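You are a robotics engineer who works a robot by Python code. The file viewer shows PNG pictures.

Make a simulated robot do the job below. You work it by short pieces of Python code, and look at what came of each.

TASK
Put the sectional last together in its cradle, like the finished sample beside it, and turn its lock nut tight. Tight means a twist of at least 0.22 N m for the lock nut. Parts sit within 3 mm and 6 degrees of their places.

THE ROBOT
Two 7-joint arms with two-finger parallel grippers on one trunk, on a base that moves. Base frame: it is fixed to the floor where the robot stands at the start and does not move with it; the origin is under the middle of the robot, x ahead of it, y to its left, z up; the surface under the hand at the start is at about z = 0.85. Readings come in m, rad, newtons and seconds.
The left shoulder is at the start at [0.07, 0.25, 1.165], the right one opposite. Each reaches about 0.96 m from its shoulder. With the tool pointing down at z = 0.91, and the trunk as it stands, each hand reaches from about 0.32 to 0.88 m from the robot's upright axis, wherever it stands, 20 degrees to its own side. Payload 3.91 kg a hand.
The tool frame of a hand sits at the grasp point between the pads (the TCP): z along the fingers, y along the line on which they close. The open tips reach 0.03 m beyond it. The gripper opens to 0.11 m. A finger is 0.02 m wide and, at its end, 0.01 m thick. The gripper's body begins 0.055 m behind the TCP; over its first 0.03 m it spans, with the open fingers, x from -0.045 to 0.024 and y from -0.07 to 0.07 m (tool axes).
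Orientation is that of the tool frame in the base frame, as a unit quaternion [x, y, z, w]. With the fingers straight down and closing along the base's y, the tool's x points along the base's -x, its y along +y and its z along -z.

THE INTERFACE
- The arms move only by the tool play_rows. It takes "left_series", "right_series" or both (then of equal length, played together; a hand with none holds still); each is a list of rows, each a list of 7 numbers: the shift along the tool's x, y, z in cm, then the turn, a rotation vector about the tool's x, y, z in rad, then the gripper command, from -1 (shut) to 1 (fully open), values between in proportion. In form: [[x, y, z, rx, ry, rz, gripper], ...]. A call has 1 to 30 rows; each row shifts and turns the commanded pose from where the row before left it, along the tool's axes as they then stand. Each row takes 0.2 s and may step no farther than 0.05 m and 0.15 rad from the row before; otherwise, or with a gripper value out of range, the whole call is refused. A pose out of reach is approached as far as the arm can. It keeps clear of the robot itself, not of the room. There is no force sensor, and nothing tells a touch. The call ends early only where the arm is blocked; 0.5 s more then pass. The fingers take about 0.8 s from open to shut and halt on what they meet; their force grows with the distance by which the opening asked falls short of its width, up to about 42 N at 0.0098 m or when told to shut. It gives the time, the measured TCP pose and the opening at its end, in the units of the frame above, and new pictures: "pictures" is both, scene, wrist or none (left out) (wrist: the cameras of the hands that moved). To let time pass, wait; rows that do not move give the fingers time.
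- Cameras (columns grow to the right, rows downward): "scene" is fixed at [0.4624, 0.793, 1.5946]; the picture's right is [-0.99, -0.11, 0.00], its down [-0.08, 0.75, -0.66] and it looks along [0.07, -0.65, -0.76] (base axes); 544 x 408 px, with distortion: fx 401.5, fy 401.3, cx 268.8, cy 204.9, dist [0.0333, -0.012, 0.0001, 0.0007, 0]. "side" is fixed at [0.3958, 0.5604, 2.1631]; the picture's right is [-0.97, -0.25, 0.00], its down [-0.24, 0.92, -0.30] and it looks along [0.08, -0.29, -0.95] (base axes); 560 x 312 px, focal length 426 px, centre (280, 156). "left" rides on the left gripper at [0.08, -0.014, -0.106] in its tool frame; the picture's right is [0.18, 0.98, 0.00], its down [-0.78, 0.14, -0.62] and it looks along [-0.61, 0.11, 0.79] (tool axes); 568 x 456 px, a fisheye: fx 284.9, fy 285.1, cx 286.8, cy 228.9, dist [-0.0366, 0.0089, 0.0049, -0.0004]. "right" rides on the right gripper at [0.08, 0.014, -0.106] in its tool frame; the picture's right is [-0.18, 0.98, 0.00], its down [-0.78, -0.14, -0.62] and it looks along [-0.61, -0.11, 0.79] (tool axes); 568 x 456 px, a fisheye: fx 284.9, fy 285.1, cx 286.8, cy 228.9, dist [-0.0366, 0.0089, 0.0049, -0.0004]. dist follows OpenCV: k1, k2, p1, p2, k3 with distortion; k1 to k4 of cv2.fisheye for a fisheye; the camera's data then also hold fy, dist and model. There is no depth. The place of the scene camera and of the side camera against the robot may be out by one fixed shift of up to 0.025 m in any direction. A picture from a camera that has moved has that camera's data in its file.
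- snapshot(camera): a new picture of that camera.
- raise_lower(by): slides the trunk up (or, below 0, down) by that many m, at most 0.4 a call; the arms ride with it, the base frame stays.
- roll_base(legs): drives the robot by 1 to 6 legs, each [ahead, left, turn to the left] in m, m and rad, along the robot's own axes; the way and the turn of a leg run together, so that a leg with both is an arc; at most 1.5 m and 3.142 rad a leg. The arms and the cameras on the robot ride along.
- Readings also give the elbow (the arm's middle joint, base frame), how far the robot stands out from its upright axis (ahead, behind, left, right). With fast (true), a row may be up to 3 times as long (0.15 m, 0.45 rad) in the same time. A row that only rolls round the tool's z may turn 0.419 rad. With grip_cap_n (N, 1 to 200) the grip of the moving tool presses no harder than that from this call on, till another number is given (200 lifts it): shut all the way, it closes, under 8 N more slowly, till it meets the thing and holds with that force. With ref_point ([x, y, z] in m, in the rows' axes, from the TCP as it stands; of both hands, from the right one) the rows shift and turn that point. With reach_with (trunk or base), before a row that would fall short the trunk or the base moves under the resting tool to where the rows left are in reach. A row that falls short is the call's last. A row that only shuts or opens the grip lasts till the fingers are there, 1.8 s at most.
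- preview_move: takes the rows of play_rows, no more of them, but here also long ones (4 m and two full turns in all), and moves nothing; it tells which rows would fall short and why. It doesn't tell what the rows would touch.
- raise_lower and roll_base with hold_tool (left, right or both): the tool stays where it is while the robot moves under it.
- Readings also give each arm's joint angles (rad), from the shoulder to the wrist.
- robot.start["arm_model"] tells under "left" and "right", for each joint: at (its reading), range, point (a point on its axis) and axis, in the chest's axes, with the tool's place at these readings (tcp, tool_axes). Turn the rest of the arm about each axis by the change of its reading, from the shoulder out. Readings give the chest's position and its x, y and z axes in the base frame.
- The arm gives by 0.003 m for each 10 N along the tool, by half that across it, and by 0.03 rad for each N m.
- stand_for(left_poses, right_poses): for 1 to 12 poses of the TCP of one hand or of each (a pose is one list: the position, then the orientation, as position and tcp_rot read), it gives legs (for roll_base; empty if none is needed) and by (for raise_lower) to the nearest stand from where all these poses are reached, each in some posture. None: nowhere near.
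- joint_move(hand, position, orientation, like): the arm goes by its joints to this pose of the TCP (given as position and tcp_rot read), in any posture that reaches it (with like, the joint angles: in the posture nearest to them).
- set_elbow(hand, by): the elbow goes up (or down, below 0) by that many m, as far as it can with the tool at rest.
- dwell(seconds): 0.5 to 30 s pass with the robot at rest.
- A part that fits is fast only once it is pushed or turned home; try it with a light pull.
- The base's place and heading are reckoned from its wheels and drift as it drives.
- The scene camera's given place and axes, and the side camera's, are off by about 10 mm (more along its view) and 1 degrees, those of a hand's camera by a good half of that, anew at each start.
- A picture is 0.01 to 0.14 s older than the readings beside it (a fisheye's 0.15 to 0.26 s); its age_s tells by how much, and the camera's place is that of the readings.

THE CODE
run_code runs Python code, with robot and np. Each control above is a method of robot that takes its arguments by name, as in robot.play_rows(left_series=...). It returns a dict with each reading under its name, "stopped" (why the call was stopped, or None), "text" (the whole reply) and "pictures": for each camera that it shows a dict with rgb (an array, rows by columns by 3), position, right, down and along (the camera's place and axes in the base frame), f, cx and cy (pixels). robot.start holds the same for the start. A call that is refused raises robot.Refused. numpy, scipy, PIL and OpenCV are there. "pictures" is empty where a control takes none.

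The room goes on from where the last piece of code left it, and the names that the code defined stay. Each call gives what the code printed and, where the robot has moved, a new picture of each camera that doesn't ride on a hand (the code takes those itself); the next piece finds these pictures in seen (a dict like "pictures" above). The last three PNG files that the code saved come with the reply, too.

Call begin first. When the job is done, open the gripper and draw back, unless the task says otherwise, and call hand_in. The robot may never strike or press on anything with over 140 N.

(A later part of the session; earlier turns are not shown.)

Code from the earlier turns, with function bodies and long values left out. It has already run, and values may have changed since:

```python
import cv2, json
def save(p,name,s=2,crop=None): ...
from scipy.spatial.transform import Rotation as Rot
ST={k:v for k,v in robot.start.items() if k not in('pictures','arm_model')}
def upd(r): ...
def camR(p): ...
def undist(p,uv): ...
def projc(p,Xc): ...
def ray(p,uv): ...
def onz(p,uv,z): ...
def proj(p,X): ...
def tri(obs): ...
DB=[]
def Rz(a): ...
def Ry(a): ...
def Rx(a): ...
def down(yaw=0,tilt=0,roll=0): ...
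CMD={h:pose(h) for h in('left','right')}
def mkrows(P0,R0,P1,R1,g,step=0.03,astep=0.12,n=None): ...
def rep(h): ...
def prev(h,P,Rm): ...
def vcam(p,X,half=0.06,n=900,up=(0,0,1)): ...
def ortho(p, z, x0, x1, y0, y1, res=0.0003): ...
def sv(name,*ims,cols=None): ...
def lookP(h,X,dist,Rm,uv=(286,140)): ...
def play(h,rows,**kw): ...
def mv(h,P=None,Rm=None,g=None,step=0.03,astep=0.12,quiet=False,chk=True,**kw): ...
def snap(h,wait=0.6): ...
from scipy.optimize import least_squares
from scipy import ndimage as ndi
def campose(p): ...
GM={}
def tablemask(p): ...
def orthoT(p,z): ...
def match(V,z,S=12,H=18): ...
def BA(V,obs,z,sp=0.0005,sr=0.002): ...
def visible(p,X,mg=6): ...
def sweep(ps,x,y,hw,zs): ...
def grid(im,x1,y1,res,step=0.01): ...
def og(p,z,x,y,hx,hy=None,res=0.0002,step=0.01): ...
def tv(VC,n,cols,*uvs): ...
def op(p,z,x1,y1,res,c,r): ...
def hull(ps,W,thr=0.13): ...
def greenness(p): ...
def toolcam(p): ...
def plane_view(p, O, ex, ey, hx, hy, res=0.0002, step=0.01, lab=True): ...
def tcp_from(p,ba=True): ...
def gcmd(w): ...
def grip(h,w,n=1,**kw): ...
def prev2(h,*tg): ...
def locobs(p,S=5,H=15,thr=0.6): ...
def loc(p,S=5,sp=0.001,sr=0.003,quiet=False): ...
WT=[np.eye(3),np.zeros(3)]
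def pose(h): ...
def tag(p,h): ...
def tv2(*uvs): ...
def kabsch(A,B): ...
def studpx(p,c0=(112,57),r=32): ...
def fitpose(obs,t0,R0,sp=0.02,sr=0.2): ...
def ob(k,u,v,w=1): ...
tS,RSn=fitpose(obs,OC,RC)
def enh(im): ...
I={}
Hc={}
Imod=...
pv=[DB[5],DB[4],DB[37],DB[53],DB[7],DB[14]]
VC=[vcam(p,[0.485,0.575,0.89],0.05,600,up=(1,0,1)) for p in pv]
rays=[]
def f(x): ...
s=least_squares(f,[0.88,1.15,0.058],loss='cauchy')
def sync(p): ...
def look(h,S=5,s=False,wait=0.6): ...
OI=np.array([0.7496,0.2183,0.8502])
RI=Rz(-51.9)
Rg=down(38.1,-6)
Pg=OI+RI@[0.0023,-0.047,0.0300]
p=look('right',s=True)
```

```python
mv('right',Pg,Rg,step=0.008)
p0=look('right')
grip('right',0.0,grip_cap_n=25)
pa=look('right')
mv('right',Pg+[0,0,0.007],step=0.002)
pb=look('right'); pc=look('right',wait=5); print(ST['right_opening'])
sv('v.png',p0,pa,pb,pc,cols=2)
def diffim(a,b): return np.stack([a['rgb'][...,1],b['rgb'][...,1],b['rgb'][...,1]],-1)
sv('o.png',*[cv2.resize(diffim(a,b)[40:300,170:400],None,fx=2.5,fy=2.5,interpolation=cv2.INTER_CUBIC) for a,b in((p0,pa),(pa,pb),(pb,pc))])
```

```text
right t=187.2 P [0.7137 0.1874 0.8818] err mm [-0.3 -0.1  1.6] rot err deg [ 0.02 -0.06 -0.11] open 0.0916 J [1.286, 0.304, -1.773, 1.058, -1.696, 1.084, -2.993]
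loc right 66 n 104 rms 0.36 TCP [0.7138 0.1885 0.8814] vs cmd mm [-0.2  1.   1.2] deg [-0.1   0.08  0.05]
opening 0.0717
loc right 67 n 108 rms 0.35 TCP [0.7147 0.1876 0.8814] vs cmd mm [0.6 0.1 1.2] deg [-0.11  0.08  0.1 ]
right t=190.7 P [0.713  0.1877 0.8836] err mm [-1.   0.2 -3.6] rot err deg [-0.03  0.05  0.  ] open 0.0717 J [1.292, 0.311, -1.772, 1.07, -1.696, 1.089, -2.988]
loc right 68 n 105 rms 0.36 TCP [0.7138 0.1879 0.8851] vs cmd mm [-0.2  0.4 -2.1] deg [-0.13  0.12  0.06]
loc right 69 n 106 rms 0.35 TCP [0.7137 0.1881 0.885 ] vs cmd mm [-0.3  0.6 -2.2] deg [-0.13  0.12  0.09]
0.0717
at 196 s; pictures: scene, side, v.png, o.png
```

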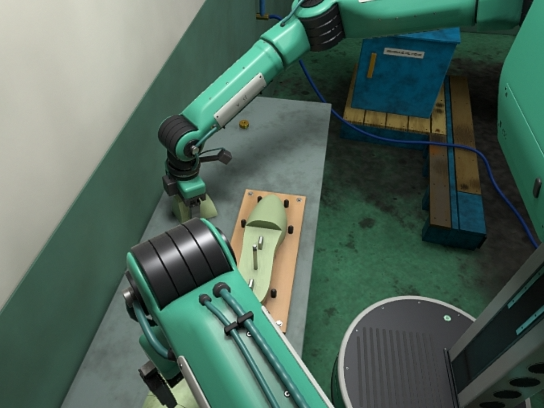

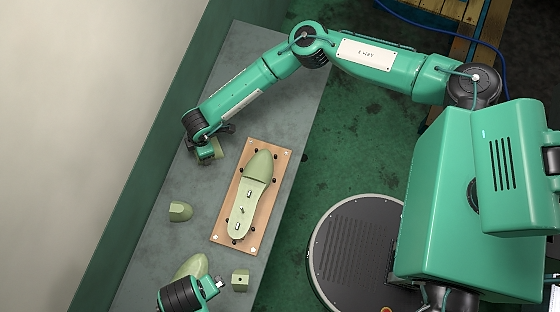

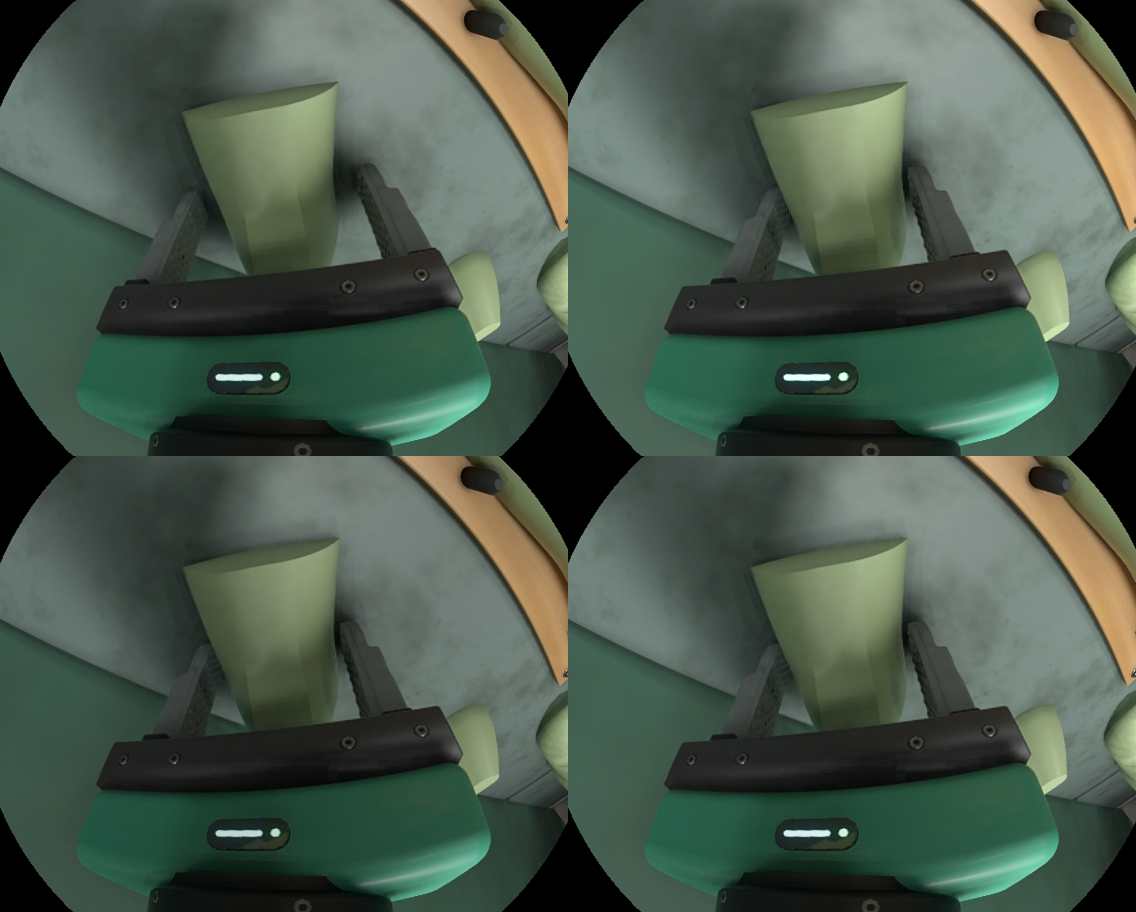

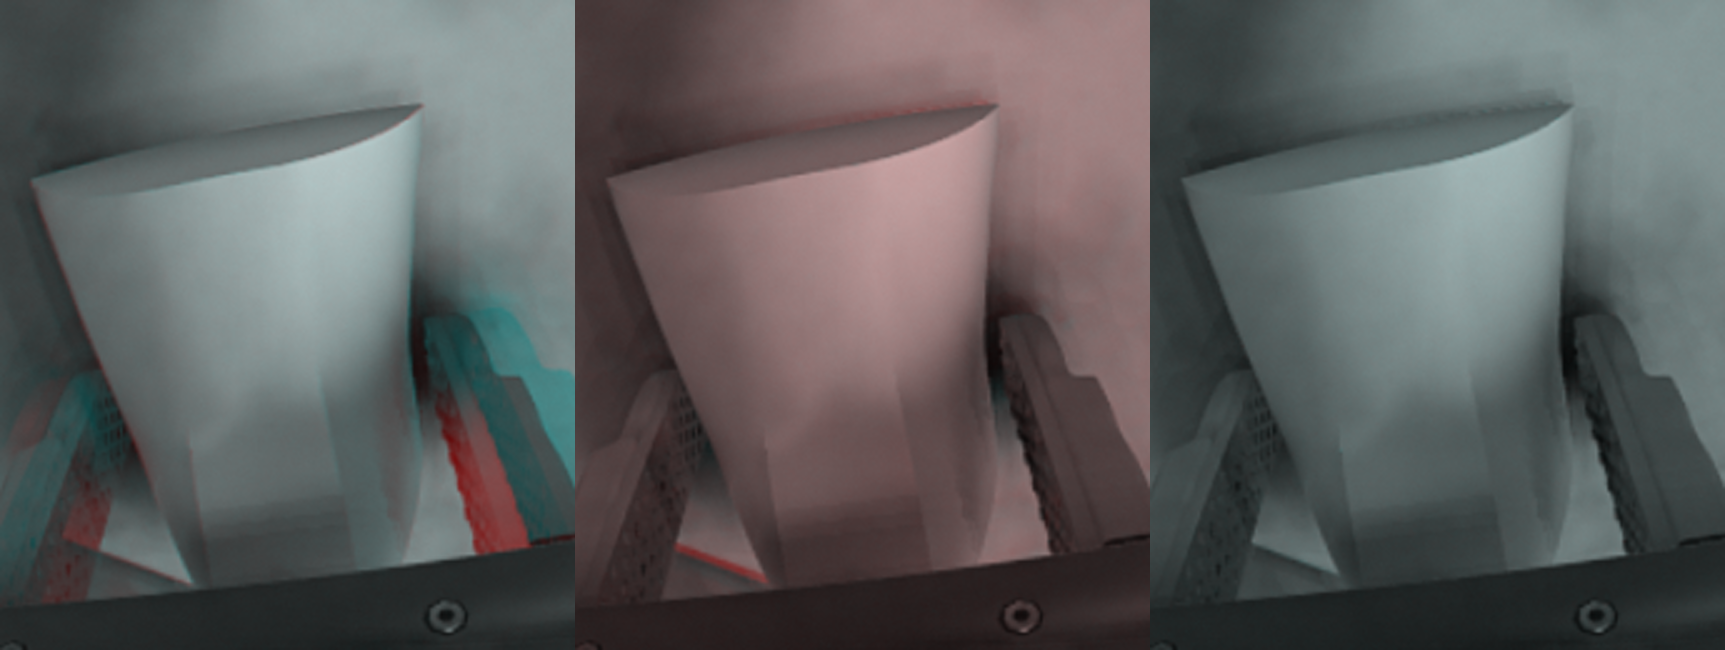

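```python
mv('right',Pg+[0,0,0.018],step=0.004)
mv('right',[0.68,0.10,Pg[2]+0.018],down(30,-6),step=0.012)
mv('right',[0.62,0.0,Pg[2]+0.012],step=0.012)
p=look('right',s=True)
mv('right',[0.62,0.0,0.8795],step=0.002)
p1=look('right')
grip('right',0.095)
p2=look('right')
mv('right',[0.62,0.0,0.97],step=0.012)
sv('v.png',p,p1,p2)
```

```text
right t=197.3 P [0.714  0.1866 0.8951] err mm [-0.  -0.9 -3.1] rot err deg [-0.03  0.05  0.  ] open 0.0717 J [1.307, 0.319, -1.766, 1.091, -1.693, 1.105, -2.983]
right t=199.4 P [0.6772 0.1008 0.8967] err mm [-2.8  0.8 -1.5] rot err deg [ 0.27  0.14 -0.27] open 0.0717 J [1.312, 0.546, -1.785, 1.319, -1.745, 1.077, -2.819]
right t=201.9 P [ 0.6189 -0.0001  0.8905] err mm [-1.1 -0.1 -1.7] rot err deg [ 0.19 -0.   -0.28] open 0.0717 J [1.311, 0.812, -1.831, 1.534, -1.784, 1.016, -2.855]
loc right 70 n 125 rms 0.28 TCP [ 0.619  -0.0015  0.8911] vs cmd mm [-1.  -1.5 -1.1] deg [ 0.16 -0.01 -0.1 ]
right t=203.9 P [ 0.6203 -0.0001  0.8809] err mm [ 0.3 -0.1  1.4] rot err deg [-0.19 -0.05 -0.19] open 0.0717 J [1.297, 0.798, -1.833, 1.513, -1.791, 1.004, -2.857]
loc right 71 n 108 rms 0.29 TCP [ 0.6204 -0.0005  0.8813] vs cmd mm [ 0.4 -0.5  1.8] deg [-0.19  0.02 -0.04]
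opening 0.0945
loc right 72 n 108 rms 0.30 TCP [ 0.6208 -0.0005  0.8813] vs cmd mm [ 0.8 -0.5  1.8] deg [-0.28  0.15 -0.07]
right t=207.9 P [0.6194 0.0003 0.9681] err mm [-0.6  0.3 -1.9] rot err deg [-0.19 -0.05 -0.19] open 0.0948 J [1.419, 0.862, -1.796, 1.635, -1.733, 1.136, -2.84]
at 208 s; pictures: scene, side, v.png
```

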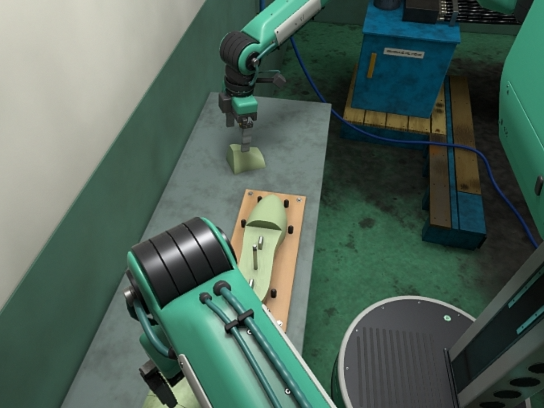

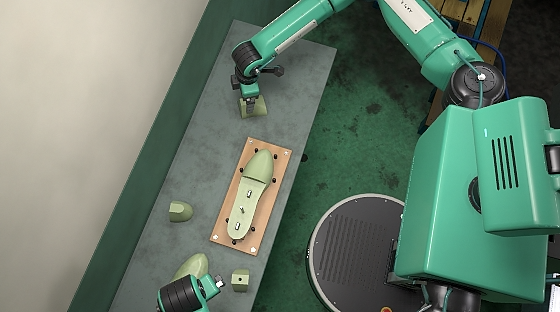

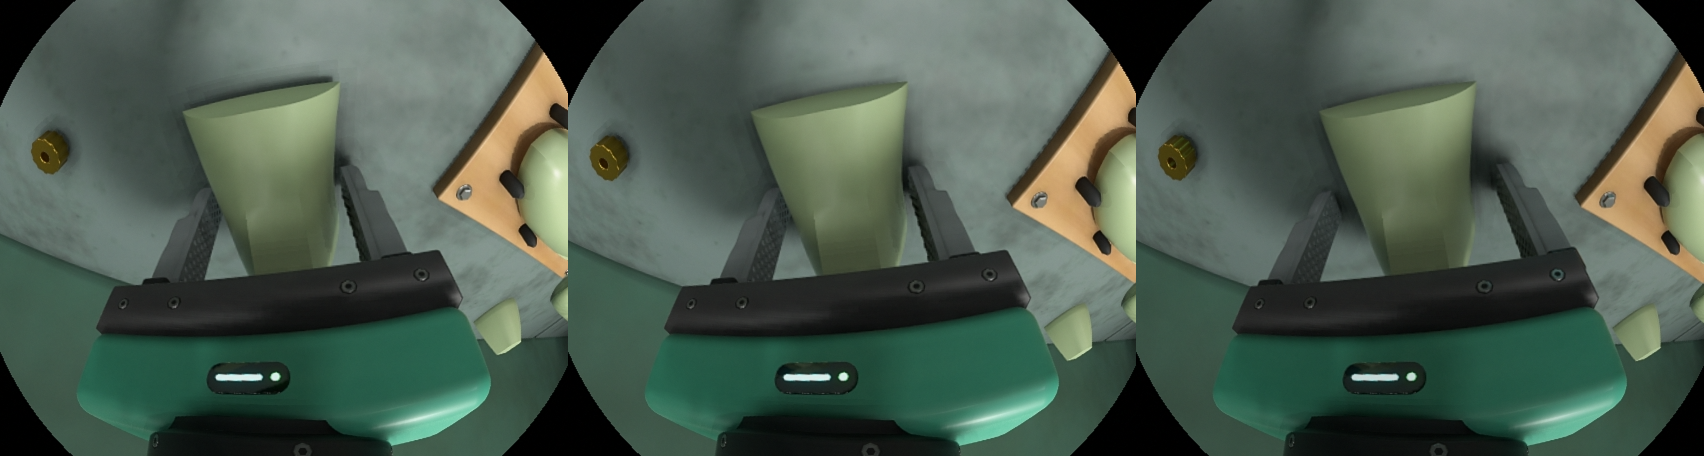

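```python
Pq,Rq=tcp_from(p0); Pn,Rn=tcp_from(p2)
dR=Rn@Rq.T; OI2=Pn+dR@(OI-Pq); RI2=Rz(Rot.from_matrix(dR@RI).as_euler('ZYX',degrees=True)[0]); OI2[2]=0.8502; print(OI2,Rot.from_matrix(RI2).as_euler('ZYX',degrees=True))
NV=[look('right')]
for yaw in(-60,-150):
    mv('right',[0.62,0.0,0.975],down(yaw,0),astep=0.14); NV.append(look('right'))
NV.append(p2)
def mark(v,pts,col=(255,0,0)):
    im=enh(v['rgb']).copy()
    for u in proj(v,np.array(pts)): cv2.circle(im,(int(round(u[0]*8)),int(round(u[1]*8))),28,col,1,cv2.LINE_AA,3)
    return im
Imod['bf']=[.0335,-.0172,.003]
VC=[vcam(p,OI2+RI2@[0,-0.055,0.03],0.065,700,up=RI2@[0,1,0.3]) for p in NV]
sv('v.png',*[mark(v,np.array(list(Imod.values()))@RI2.T+OI2) for v in VC],cols=2)
```

```text
[0.6605 0.0238 0.8502] [-60.2188   0.       0.    ]
loc right 73 n 291 rms 0.27 TCP [ 0.6207 -0.      0.9689] vs cmd mm [ 0.7 -0.  -1.1] deg [-0.16  0.   -0.02]
right t=211.4 P [ 0.6195 -0.0005  0.9731] err mm [-0.5 -0.5 -1.9] rot err deg [-0.16 -0.04  0.1 ] open 0.0948 J [1.382, 0.826, -1.719, 1.583, -1.71, 1.286, -1.306]
loc right 74 n 237 rms 0.37 TCP [ 0.6209 -0.0005  0.9746] vs cmd mm [ 0.9 -0.5 -0.4] deg [ 0.01 -0.03  0.3 ]
right t=214.7 P [ 0.6199 -0.0006  0.9736] err mm [-0.1 -0.6 -1.4] rot err deg [-0.19 -0.17  0.02] open 0.0948 J [1.356, 0.829, -1.676, 1.585, -1.728, 1.311, 0.262]
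loc right 75 n 276 rms 0.29 TCP [ 0.6212 -0.0018  0.975 ] vs cmd mm [ 1.2 -1.8 -0. ] deg [0.07 0.02 0.29]
at 215 s; pictures: scene, side, v.png
```

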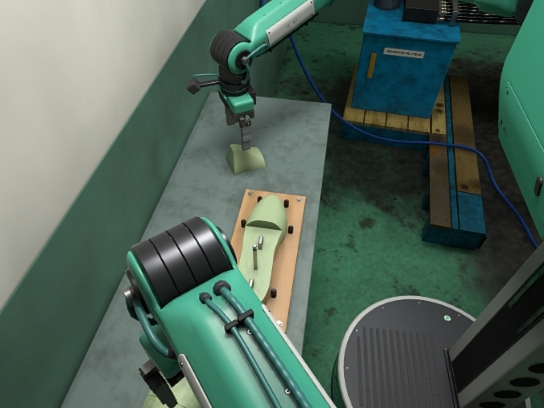

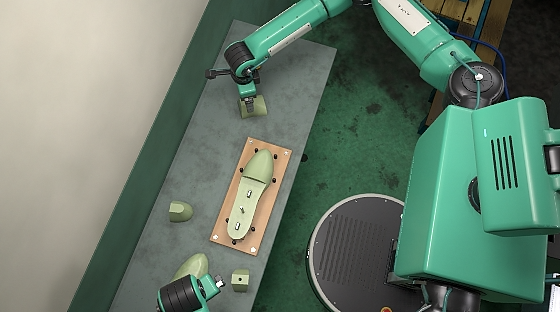

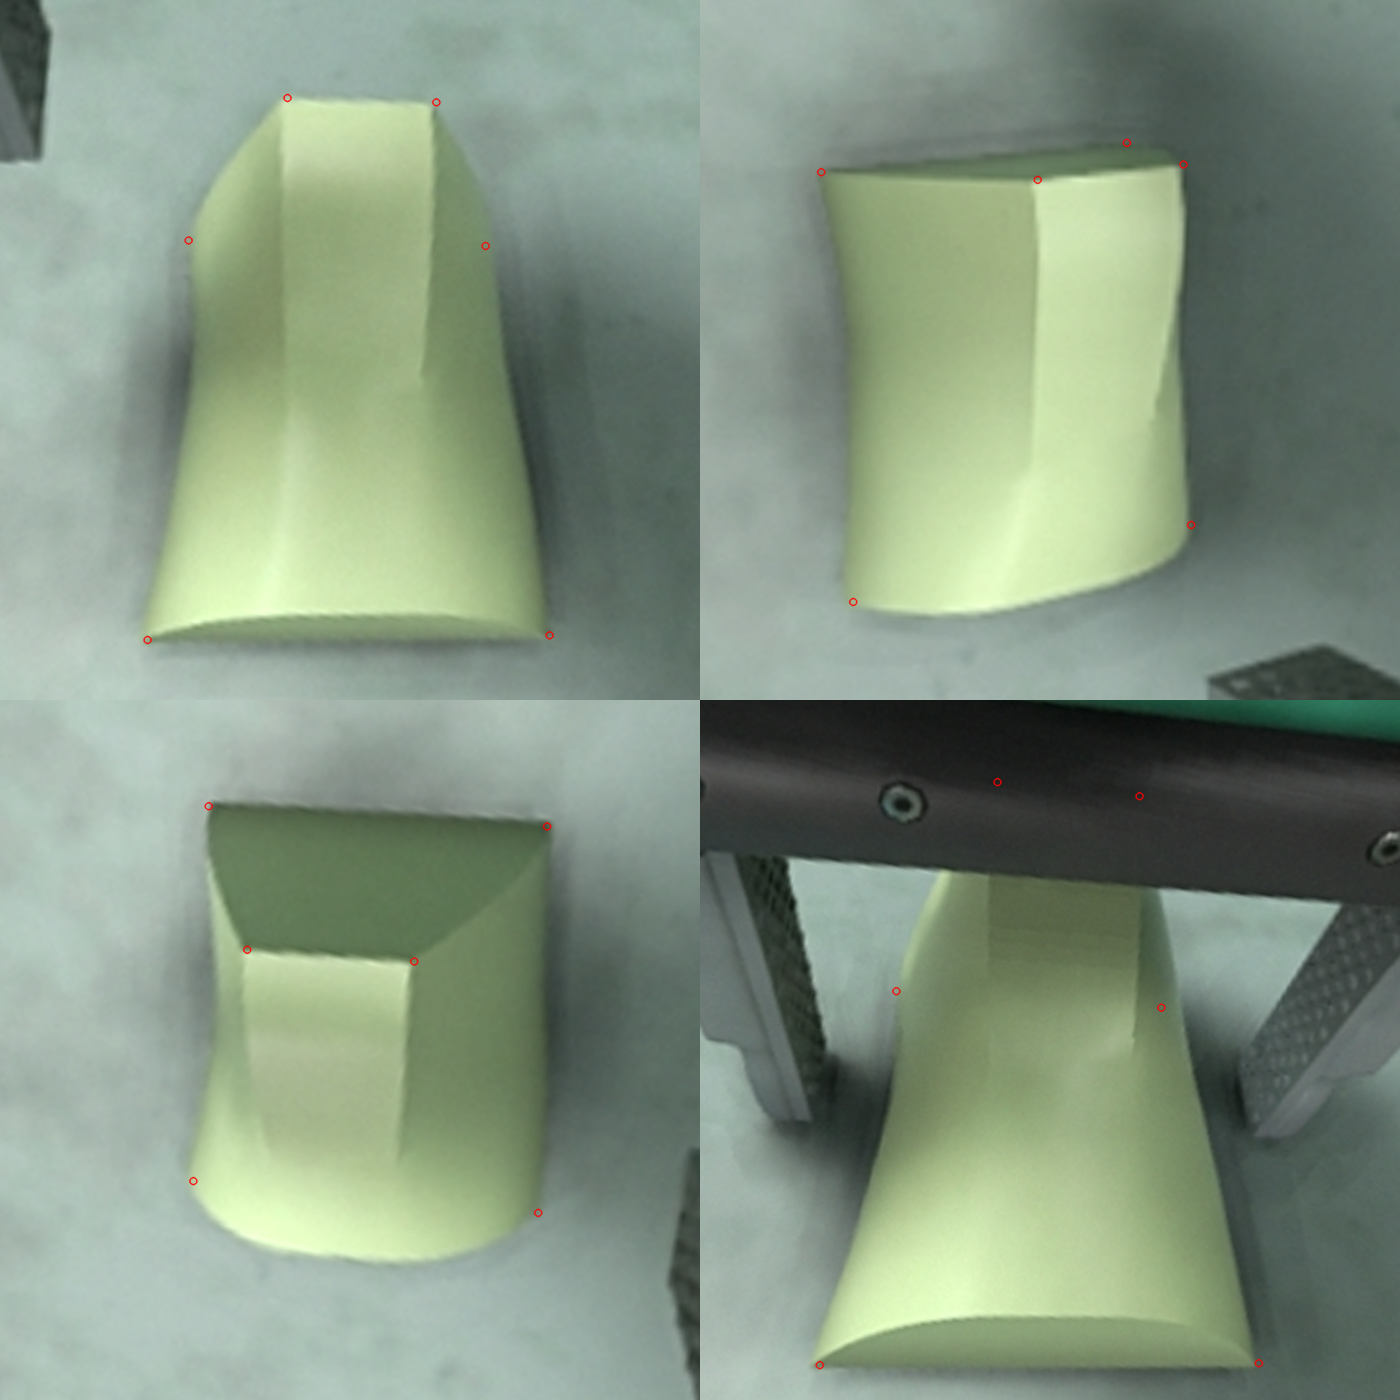

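```python
OI2=OI2+RI2@[-0.0006,0,0]
ims=[plane_view(DB[k],tS+RSn@[0,-0.01,0],-RSn[:,1],RSn[:,0],0.10,0.045,0.00013) for k in(57,58)]
sv('v.png',*[enh(i) for i in ims],cols=1)
ims=[plane_view(p,OI2+RI2@[0,-0.06,0],-RI2[:,1],RI2[:,0],0.05,0.045,0.00013) for p in(NV[0],NV[1],NV[2],p2)]
sv('o.png',*[enh(i) for i in ims],cols=2)
```

```text
at 215 s; pictures: v.png, o.png
```

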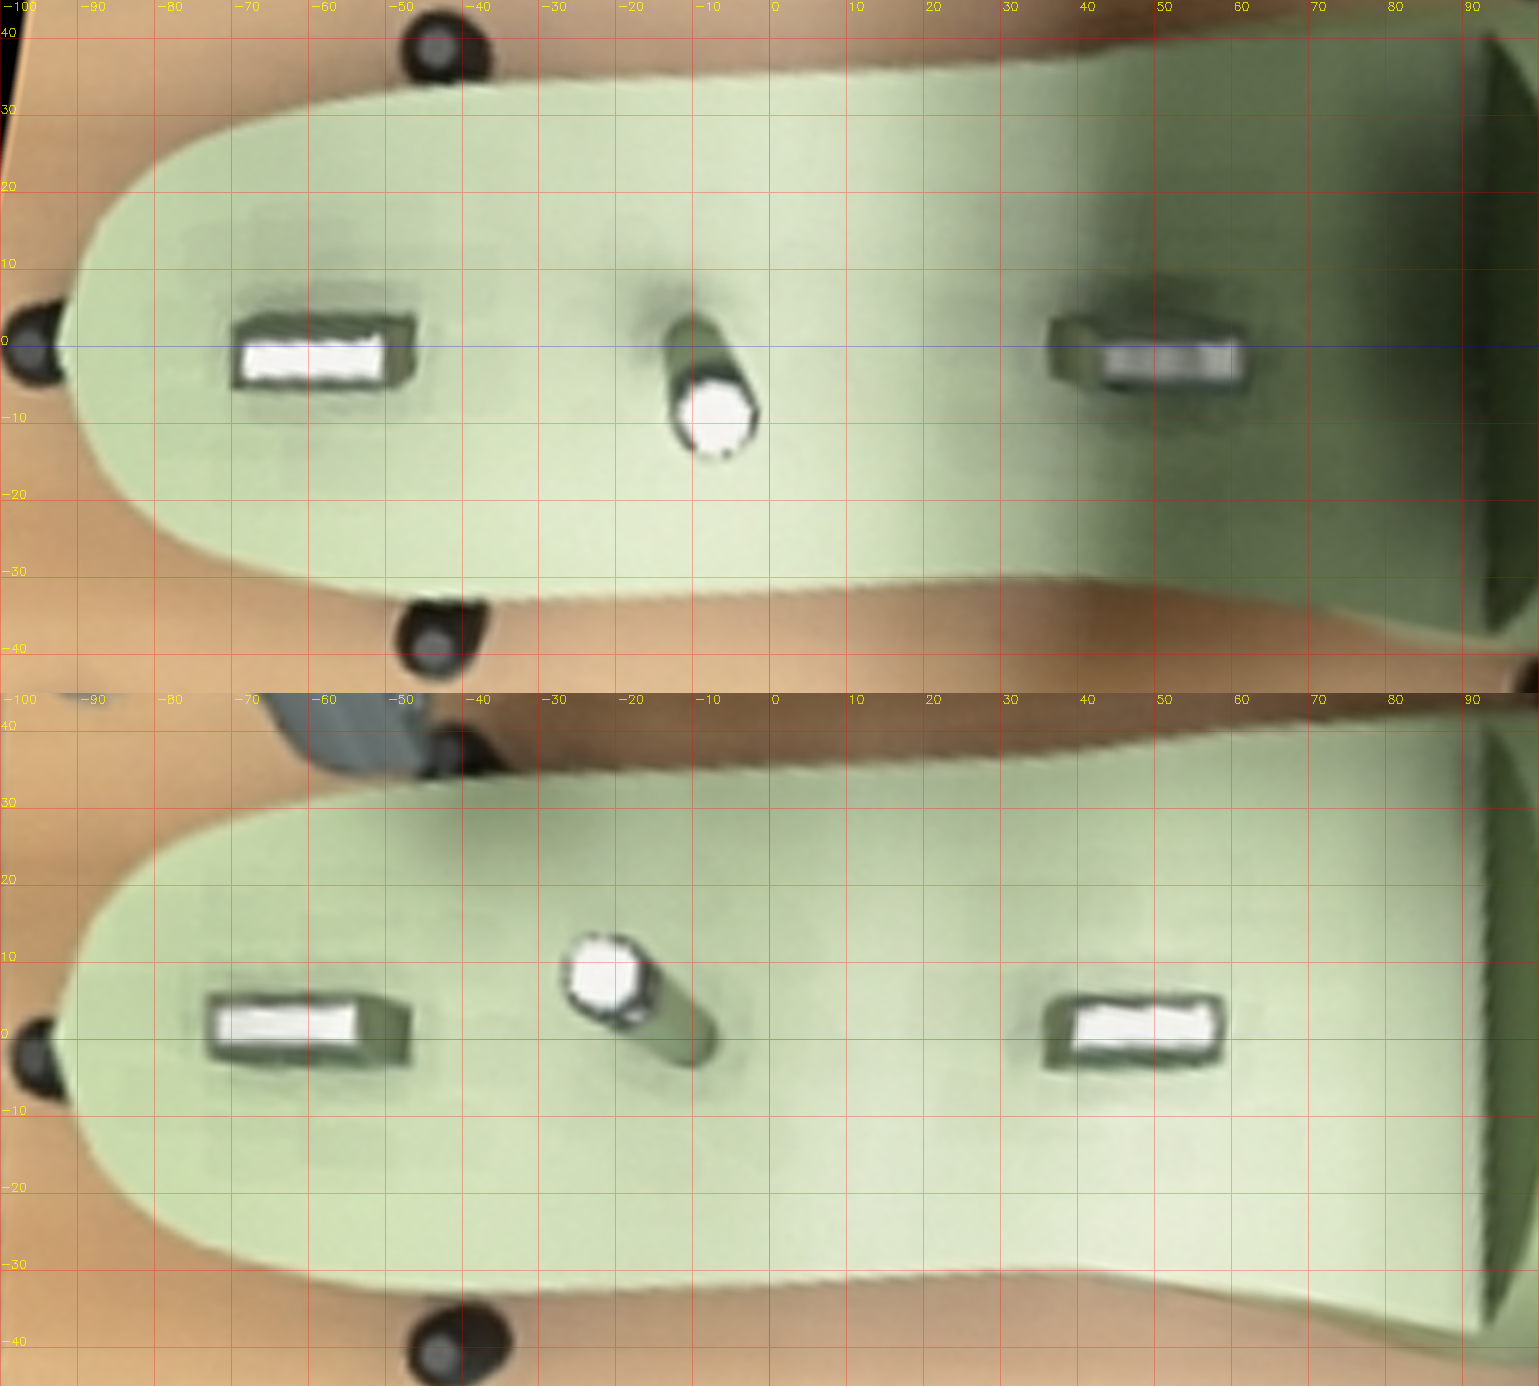

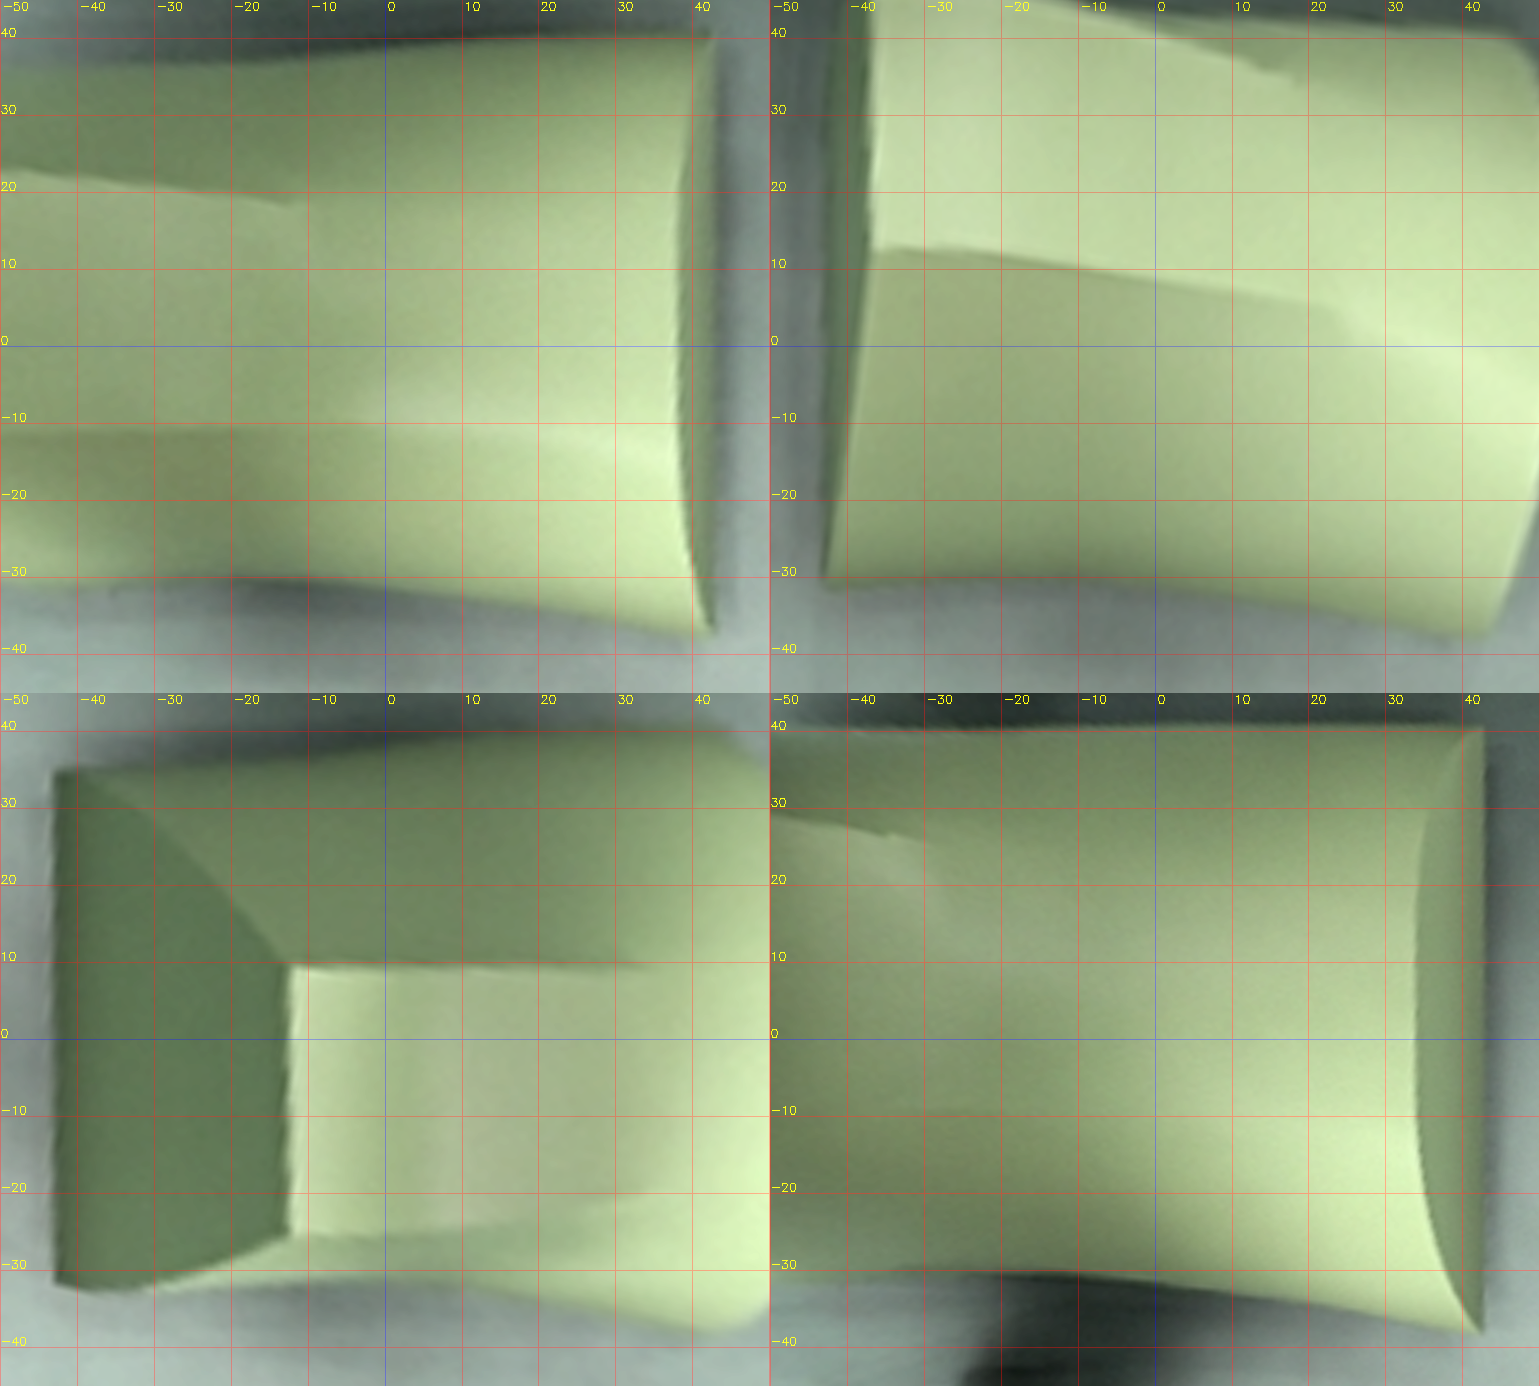

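```python
OI2=OI2+RI2@[-0.0002,-0.0003,0]
Imod=dict(fn=[-.0376,-.1026,0],ff=[.041,-.1026,0],bn=[-.0313,-.0165,0],bf=[.0353,-.0165,0],tn=[-.0125,-.0241,.065],tf=[.0127,-.0241,.065])
Rg=RI2@down(-90); Pg=OI2+RI2@[0.002,-0.052,0.0285]
sync(NV[2])
mv('right',Pg+[0,0,0.02],Rg,step=0.012); p=look('right',s=True)
mv('right',Pg,Rg,step=0.004); p0=look('right')
grip('right',0.0,grip_cap_n=30)
pa=look('right')
mv('right',Pg+[0,0,0.012],step=0.003)
pb=look('right')
sv('v.png',p0,pa,pb)
sv('o.png',*[cv2.resize(diffim(a,b)[40:300,170:400],None,fx=2.5,fy=2.5,interpolation=cv2.INTER_CUBIC) for a,b in((p0,pa),(pa,pb))])
```

```text
right t=217.0 P [ 0.6151 -0.0031  0.8988] err mm [-0.6  0.1  0.1] rot err deg [-0.08 -0.14 -0.12] open 0.0948 J [1.244, 0.792, -1.702, 1.503, -1.794, 1.194, 0.253]
loc right 76 n 228 rms 0.28 TCP [ 0.6154 -0.0045  0.8992] vs cmd mm [-0.2 -1.3  0.5] deg [ 0.04 -0.21  0.06]
right t=219.1 P [0.6145 0.0002 0.8806] err mm [-1.2  3.4  1.9] rot err deg [ 0.14 -0.08  0.02] open 0.0947 J [1.232, 0.77, -1.728, 1.47, -1.792, 1.157, 0.248]
loc right 77 n 184 rms 0.30 TCP [ 0.6156 -0.0018  0.8804] vs cmd mm [-0.   1.5  1.7] deg [0.14 0.02 0.14]
opening 0.0723
loc right 78 n 180 rms 0.29 TCP [ 0.6159 -0.0008  0.8804] vs cmd mm [0.3 2.4 1.7] deg [ 0.14 -0.02 -0.1 ]
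right t=223.3 P [ 0.6137 -0.0013  0.8908] err mm [-2.   1.9  0.1] rot err deg [ 0.03 -0.11 -0.35] open 0.0723 J [1.246, 0.782, -1.721, 1.491, -1.787, 1.176, 0.258]
loc right 79 n 206 rms 0.30 TCP [ 0.6155 -0.0024  0.8908] vs cmd mm [-0.2  0.8  0.1] deg [ 0.16  0.   -0.12]
at 224 s; pictures: scene, side, v.png, o.png
```

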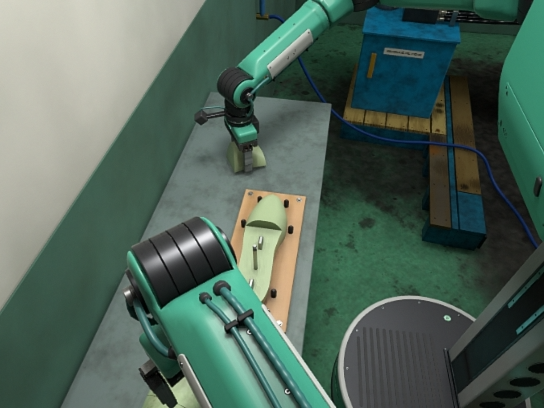

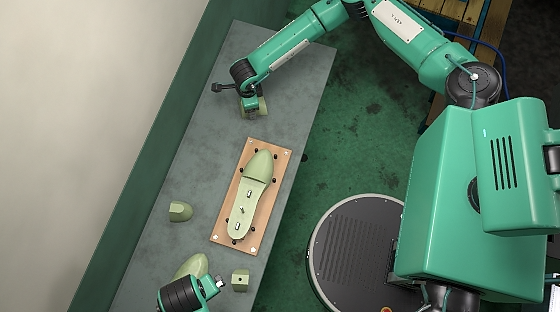

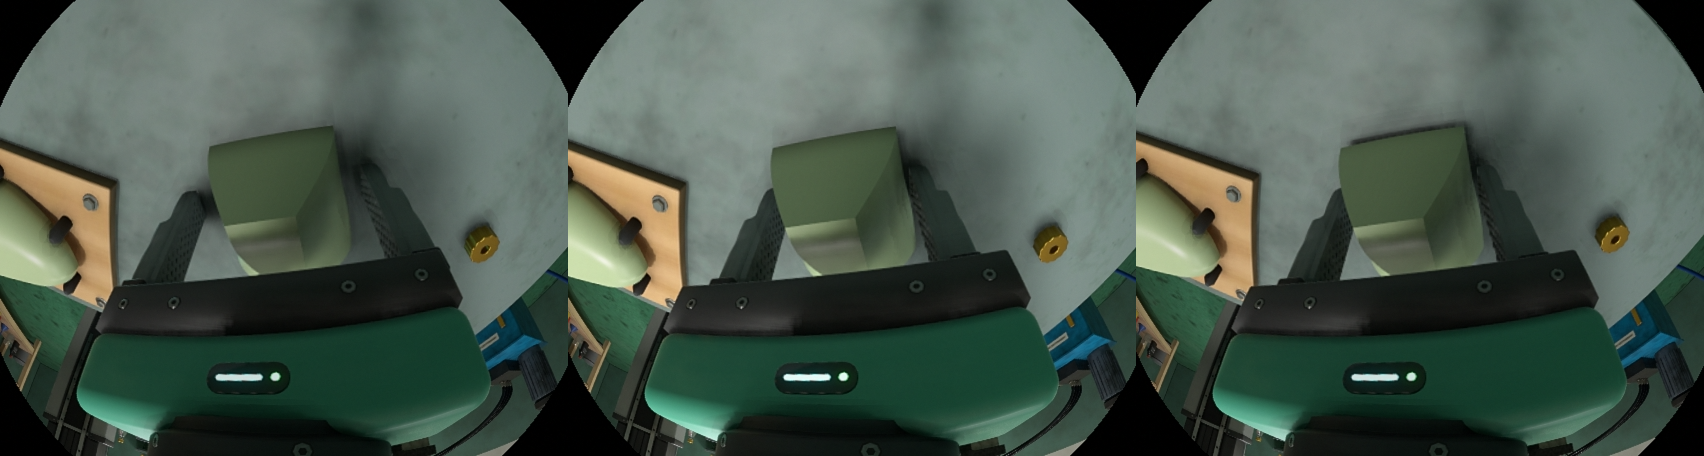

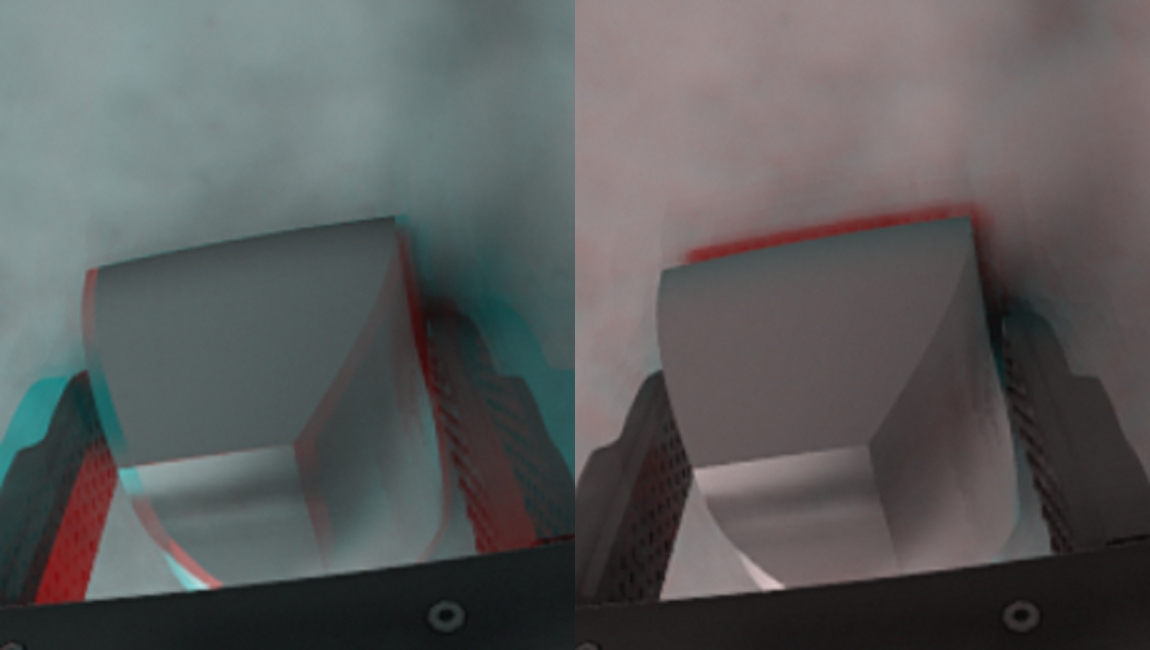

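```python
ims=[plane_view(pa,OI2+RI2@[0,-0.02,0],RI2[:,0],RI2[:,1],0.045,0.02,0.00006,step=0.005),plane_view(pa,OI2+RI2@[0,-0.02,0.065],RI2[:,0],RI2[:,1],0.045,0.02,0.00006,step=0.005)]
sv('o.png',*[enh(i) for i in ims],cols=1)
```

```text
at 224 s; pictures: o.png
```

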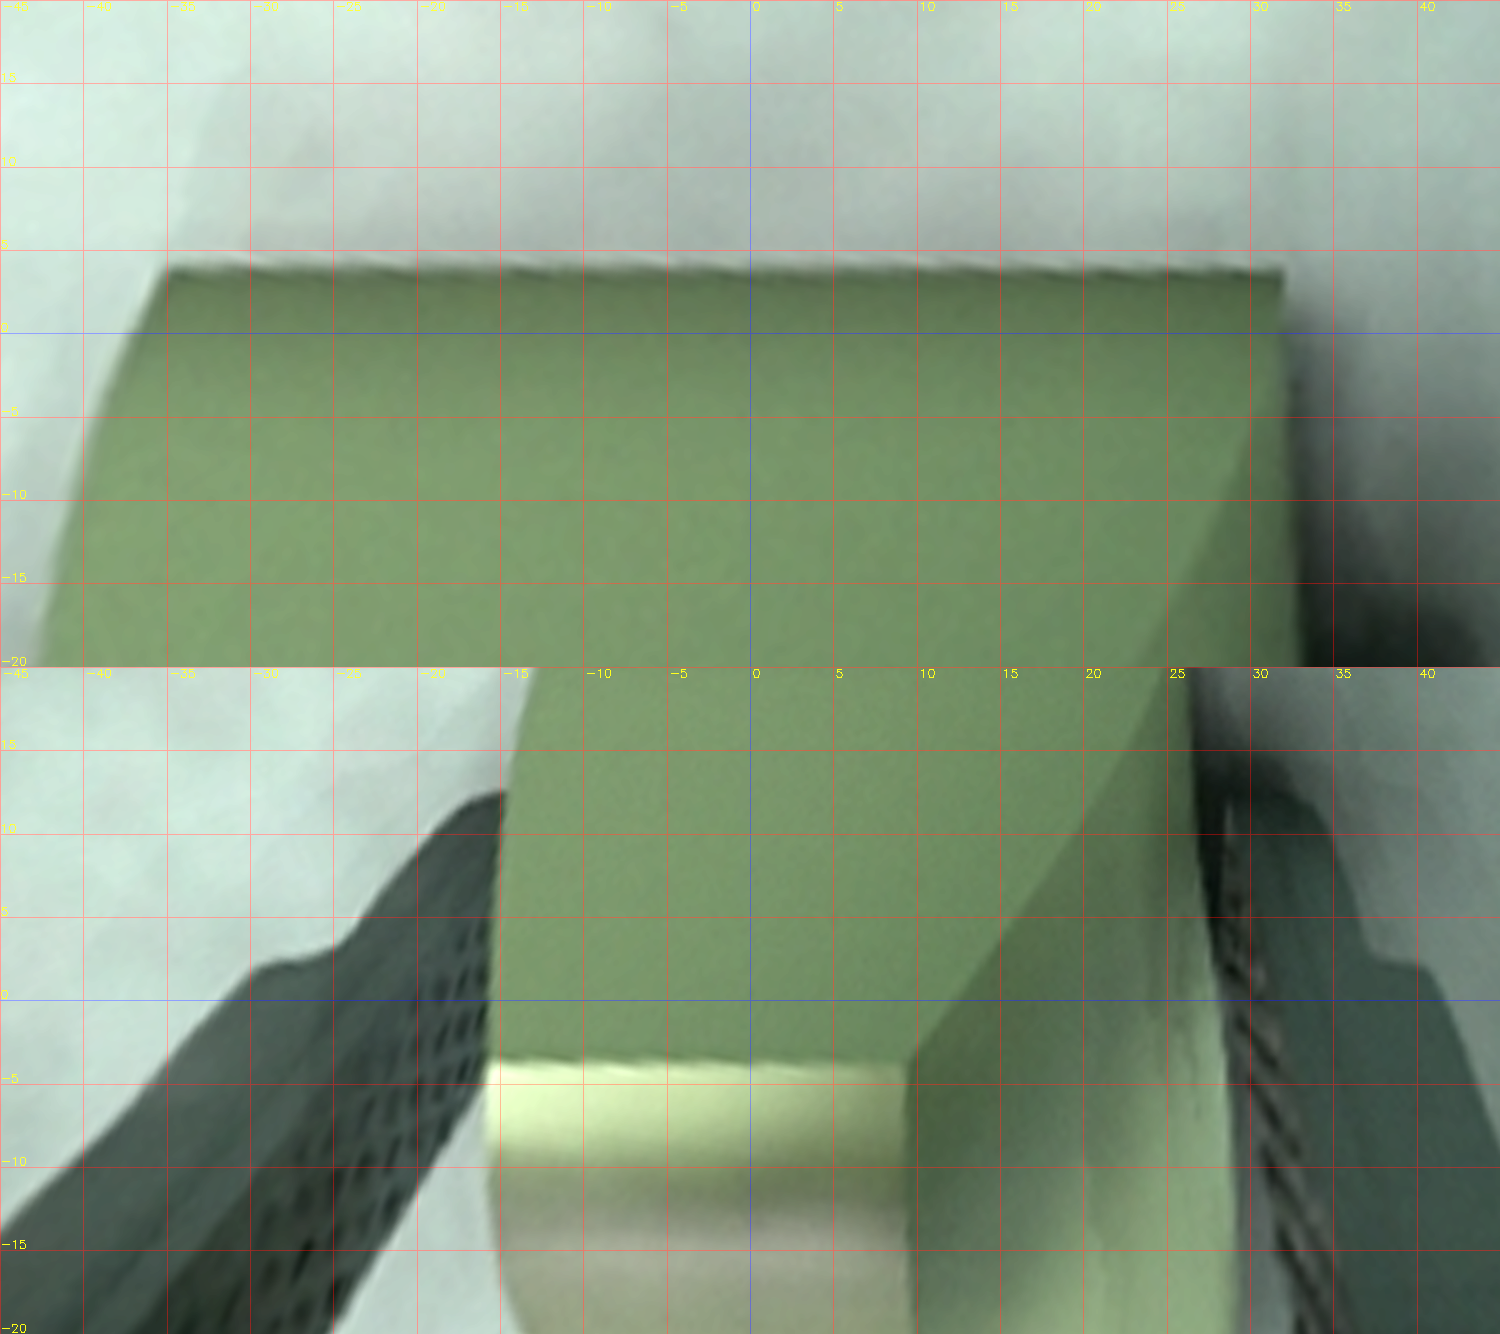

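```python
Pt,Rt=tcp_from(pa); Ob=OI2+RI2@[-0.0035,0.0003,0]; Rb=RI2@Rz(-0.1)
HT=(Rt.T@(Ob-Pt),Rt.T@Rb); print(HT)
def tool_for(O,Rm,HT):
    Rt=Rm@HT[1].T; return O-Rt@HT[0],Rt
def held(p,HT):
    Pt,Rt=tcp_from(p); return Pt+Rt@HT[0],Rt@HT[1]
def rel(p,HT):
    O,Rm=held(p,HT); d=RSn.T@(O-tS); e=Rot.from_matrix(RSn.T@Rm).as_rotvec(); print('held part vs seat mm',np.round(d*1000,1),'deg',np.round(np.degrees(e),2)); return d,e
refI=pb
P1,R1=tool_for(tS+RSn@[0,0.0008,0.029],RSn,HT); print(P1)
mv('right',[0.6155,0.0,0.965],step=0.008)
mv('right',P1+RSn@[0,-0.05,0.012],R1,step=0.012,astep=0.06)
mv('right',P1+[0,0,0.012],step=0.008)
mv('right',P1,step=0.003)
p=look('right'); rel(p,HT)
save(p,'r.png')
ims=[plane_view(p,tS+RSn@[0,0.0,w],RSn[:,0],RSn[:,1],0.02,0.02,0.00008,step=0.005) for w in(0,0.078)]+[plane_view(p,tS+RSn@[0,0.0461,0.0205],RSn[:,0],RSn[:,1],0.02,0.02,0.00008,step=0.005)]
sv('o.png',*[enh(i) for i in ims],cv2.resize(diffim(refI,p)[100:300,180:380],(500,500)),cols=2)
```

```text
(array([ 0.0508, -0.0036,  0.0303]), array([[ 0.0001,  1.    ,  0.0015],
       [ 1.    , -0.0001, -0.002 ],
       [-0.002 ,  0.0015, -1.    ]]))
[0.5324 0.2971 0.9562]
right t=226.2 P [0.6144 0.0043 0.9632] err mm [-1.1  4.3 -1.8] rot err deg [ 0.03 -0.11 -0.35] open 0.0723 J [1.339, 0.826, -1.676, 1.593, -1.742, 1.297, 0.284]
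right t=231.4 P [0.5291 0.2505 0.9663] err mm [-0.6  3.3 -2. ] rot err deg [-0.23  0.25 -0.67] open 0.0723 J [1.356, 0.412, -1.749, 1.738, -1.815, 1.349, -0.133]
right t=233.3 P [0.532  0.3022 0.9661] err mm [-0.4  5.1 -2.1] rot err deg [-0.23  0.25 -0.67] open 0.0723 J [1.347, 0.291, -1.735, 1.648, -1.806, 1.367, -0.103]
right t=234.4 P [0.5318 0.3011 0.9535] err mm [-0.6  4.  -2.7] rot err deg [-0.23  0.25 -0.67] open 0.0723 J [1.33, 0.288, -1.745, 1.637, -1.822, 1.351, -0.105]
loc right 80 n 124 rms 0.32 TCP [0.5325 0.3004 0.955 ] vs cmd mm [ 0.1  3.3 -1.2] deg [-0.1   0.19 -0.49]
held part vs seat mm [ 0.2  4.1 27.7] deg [-0.11  0.19 -0.48]
at 235 s; pictures: scene, side, r.png, o.png
```

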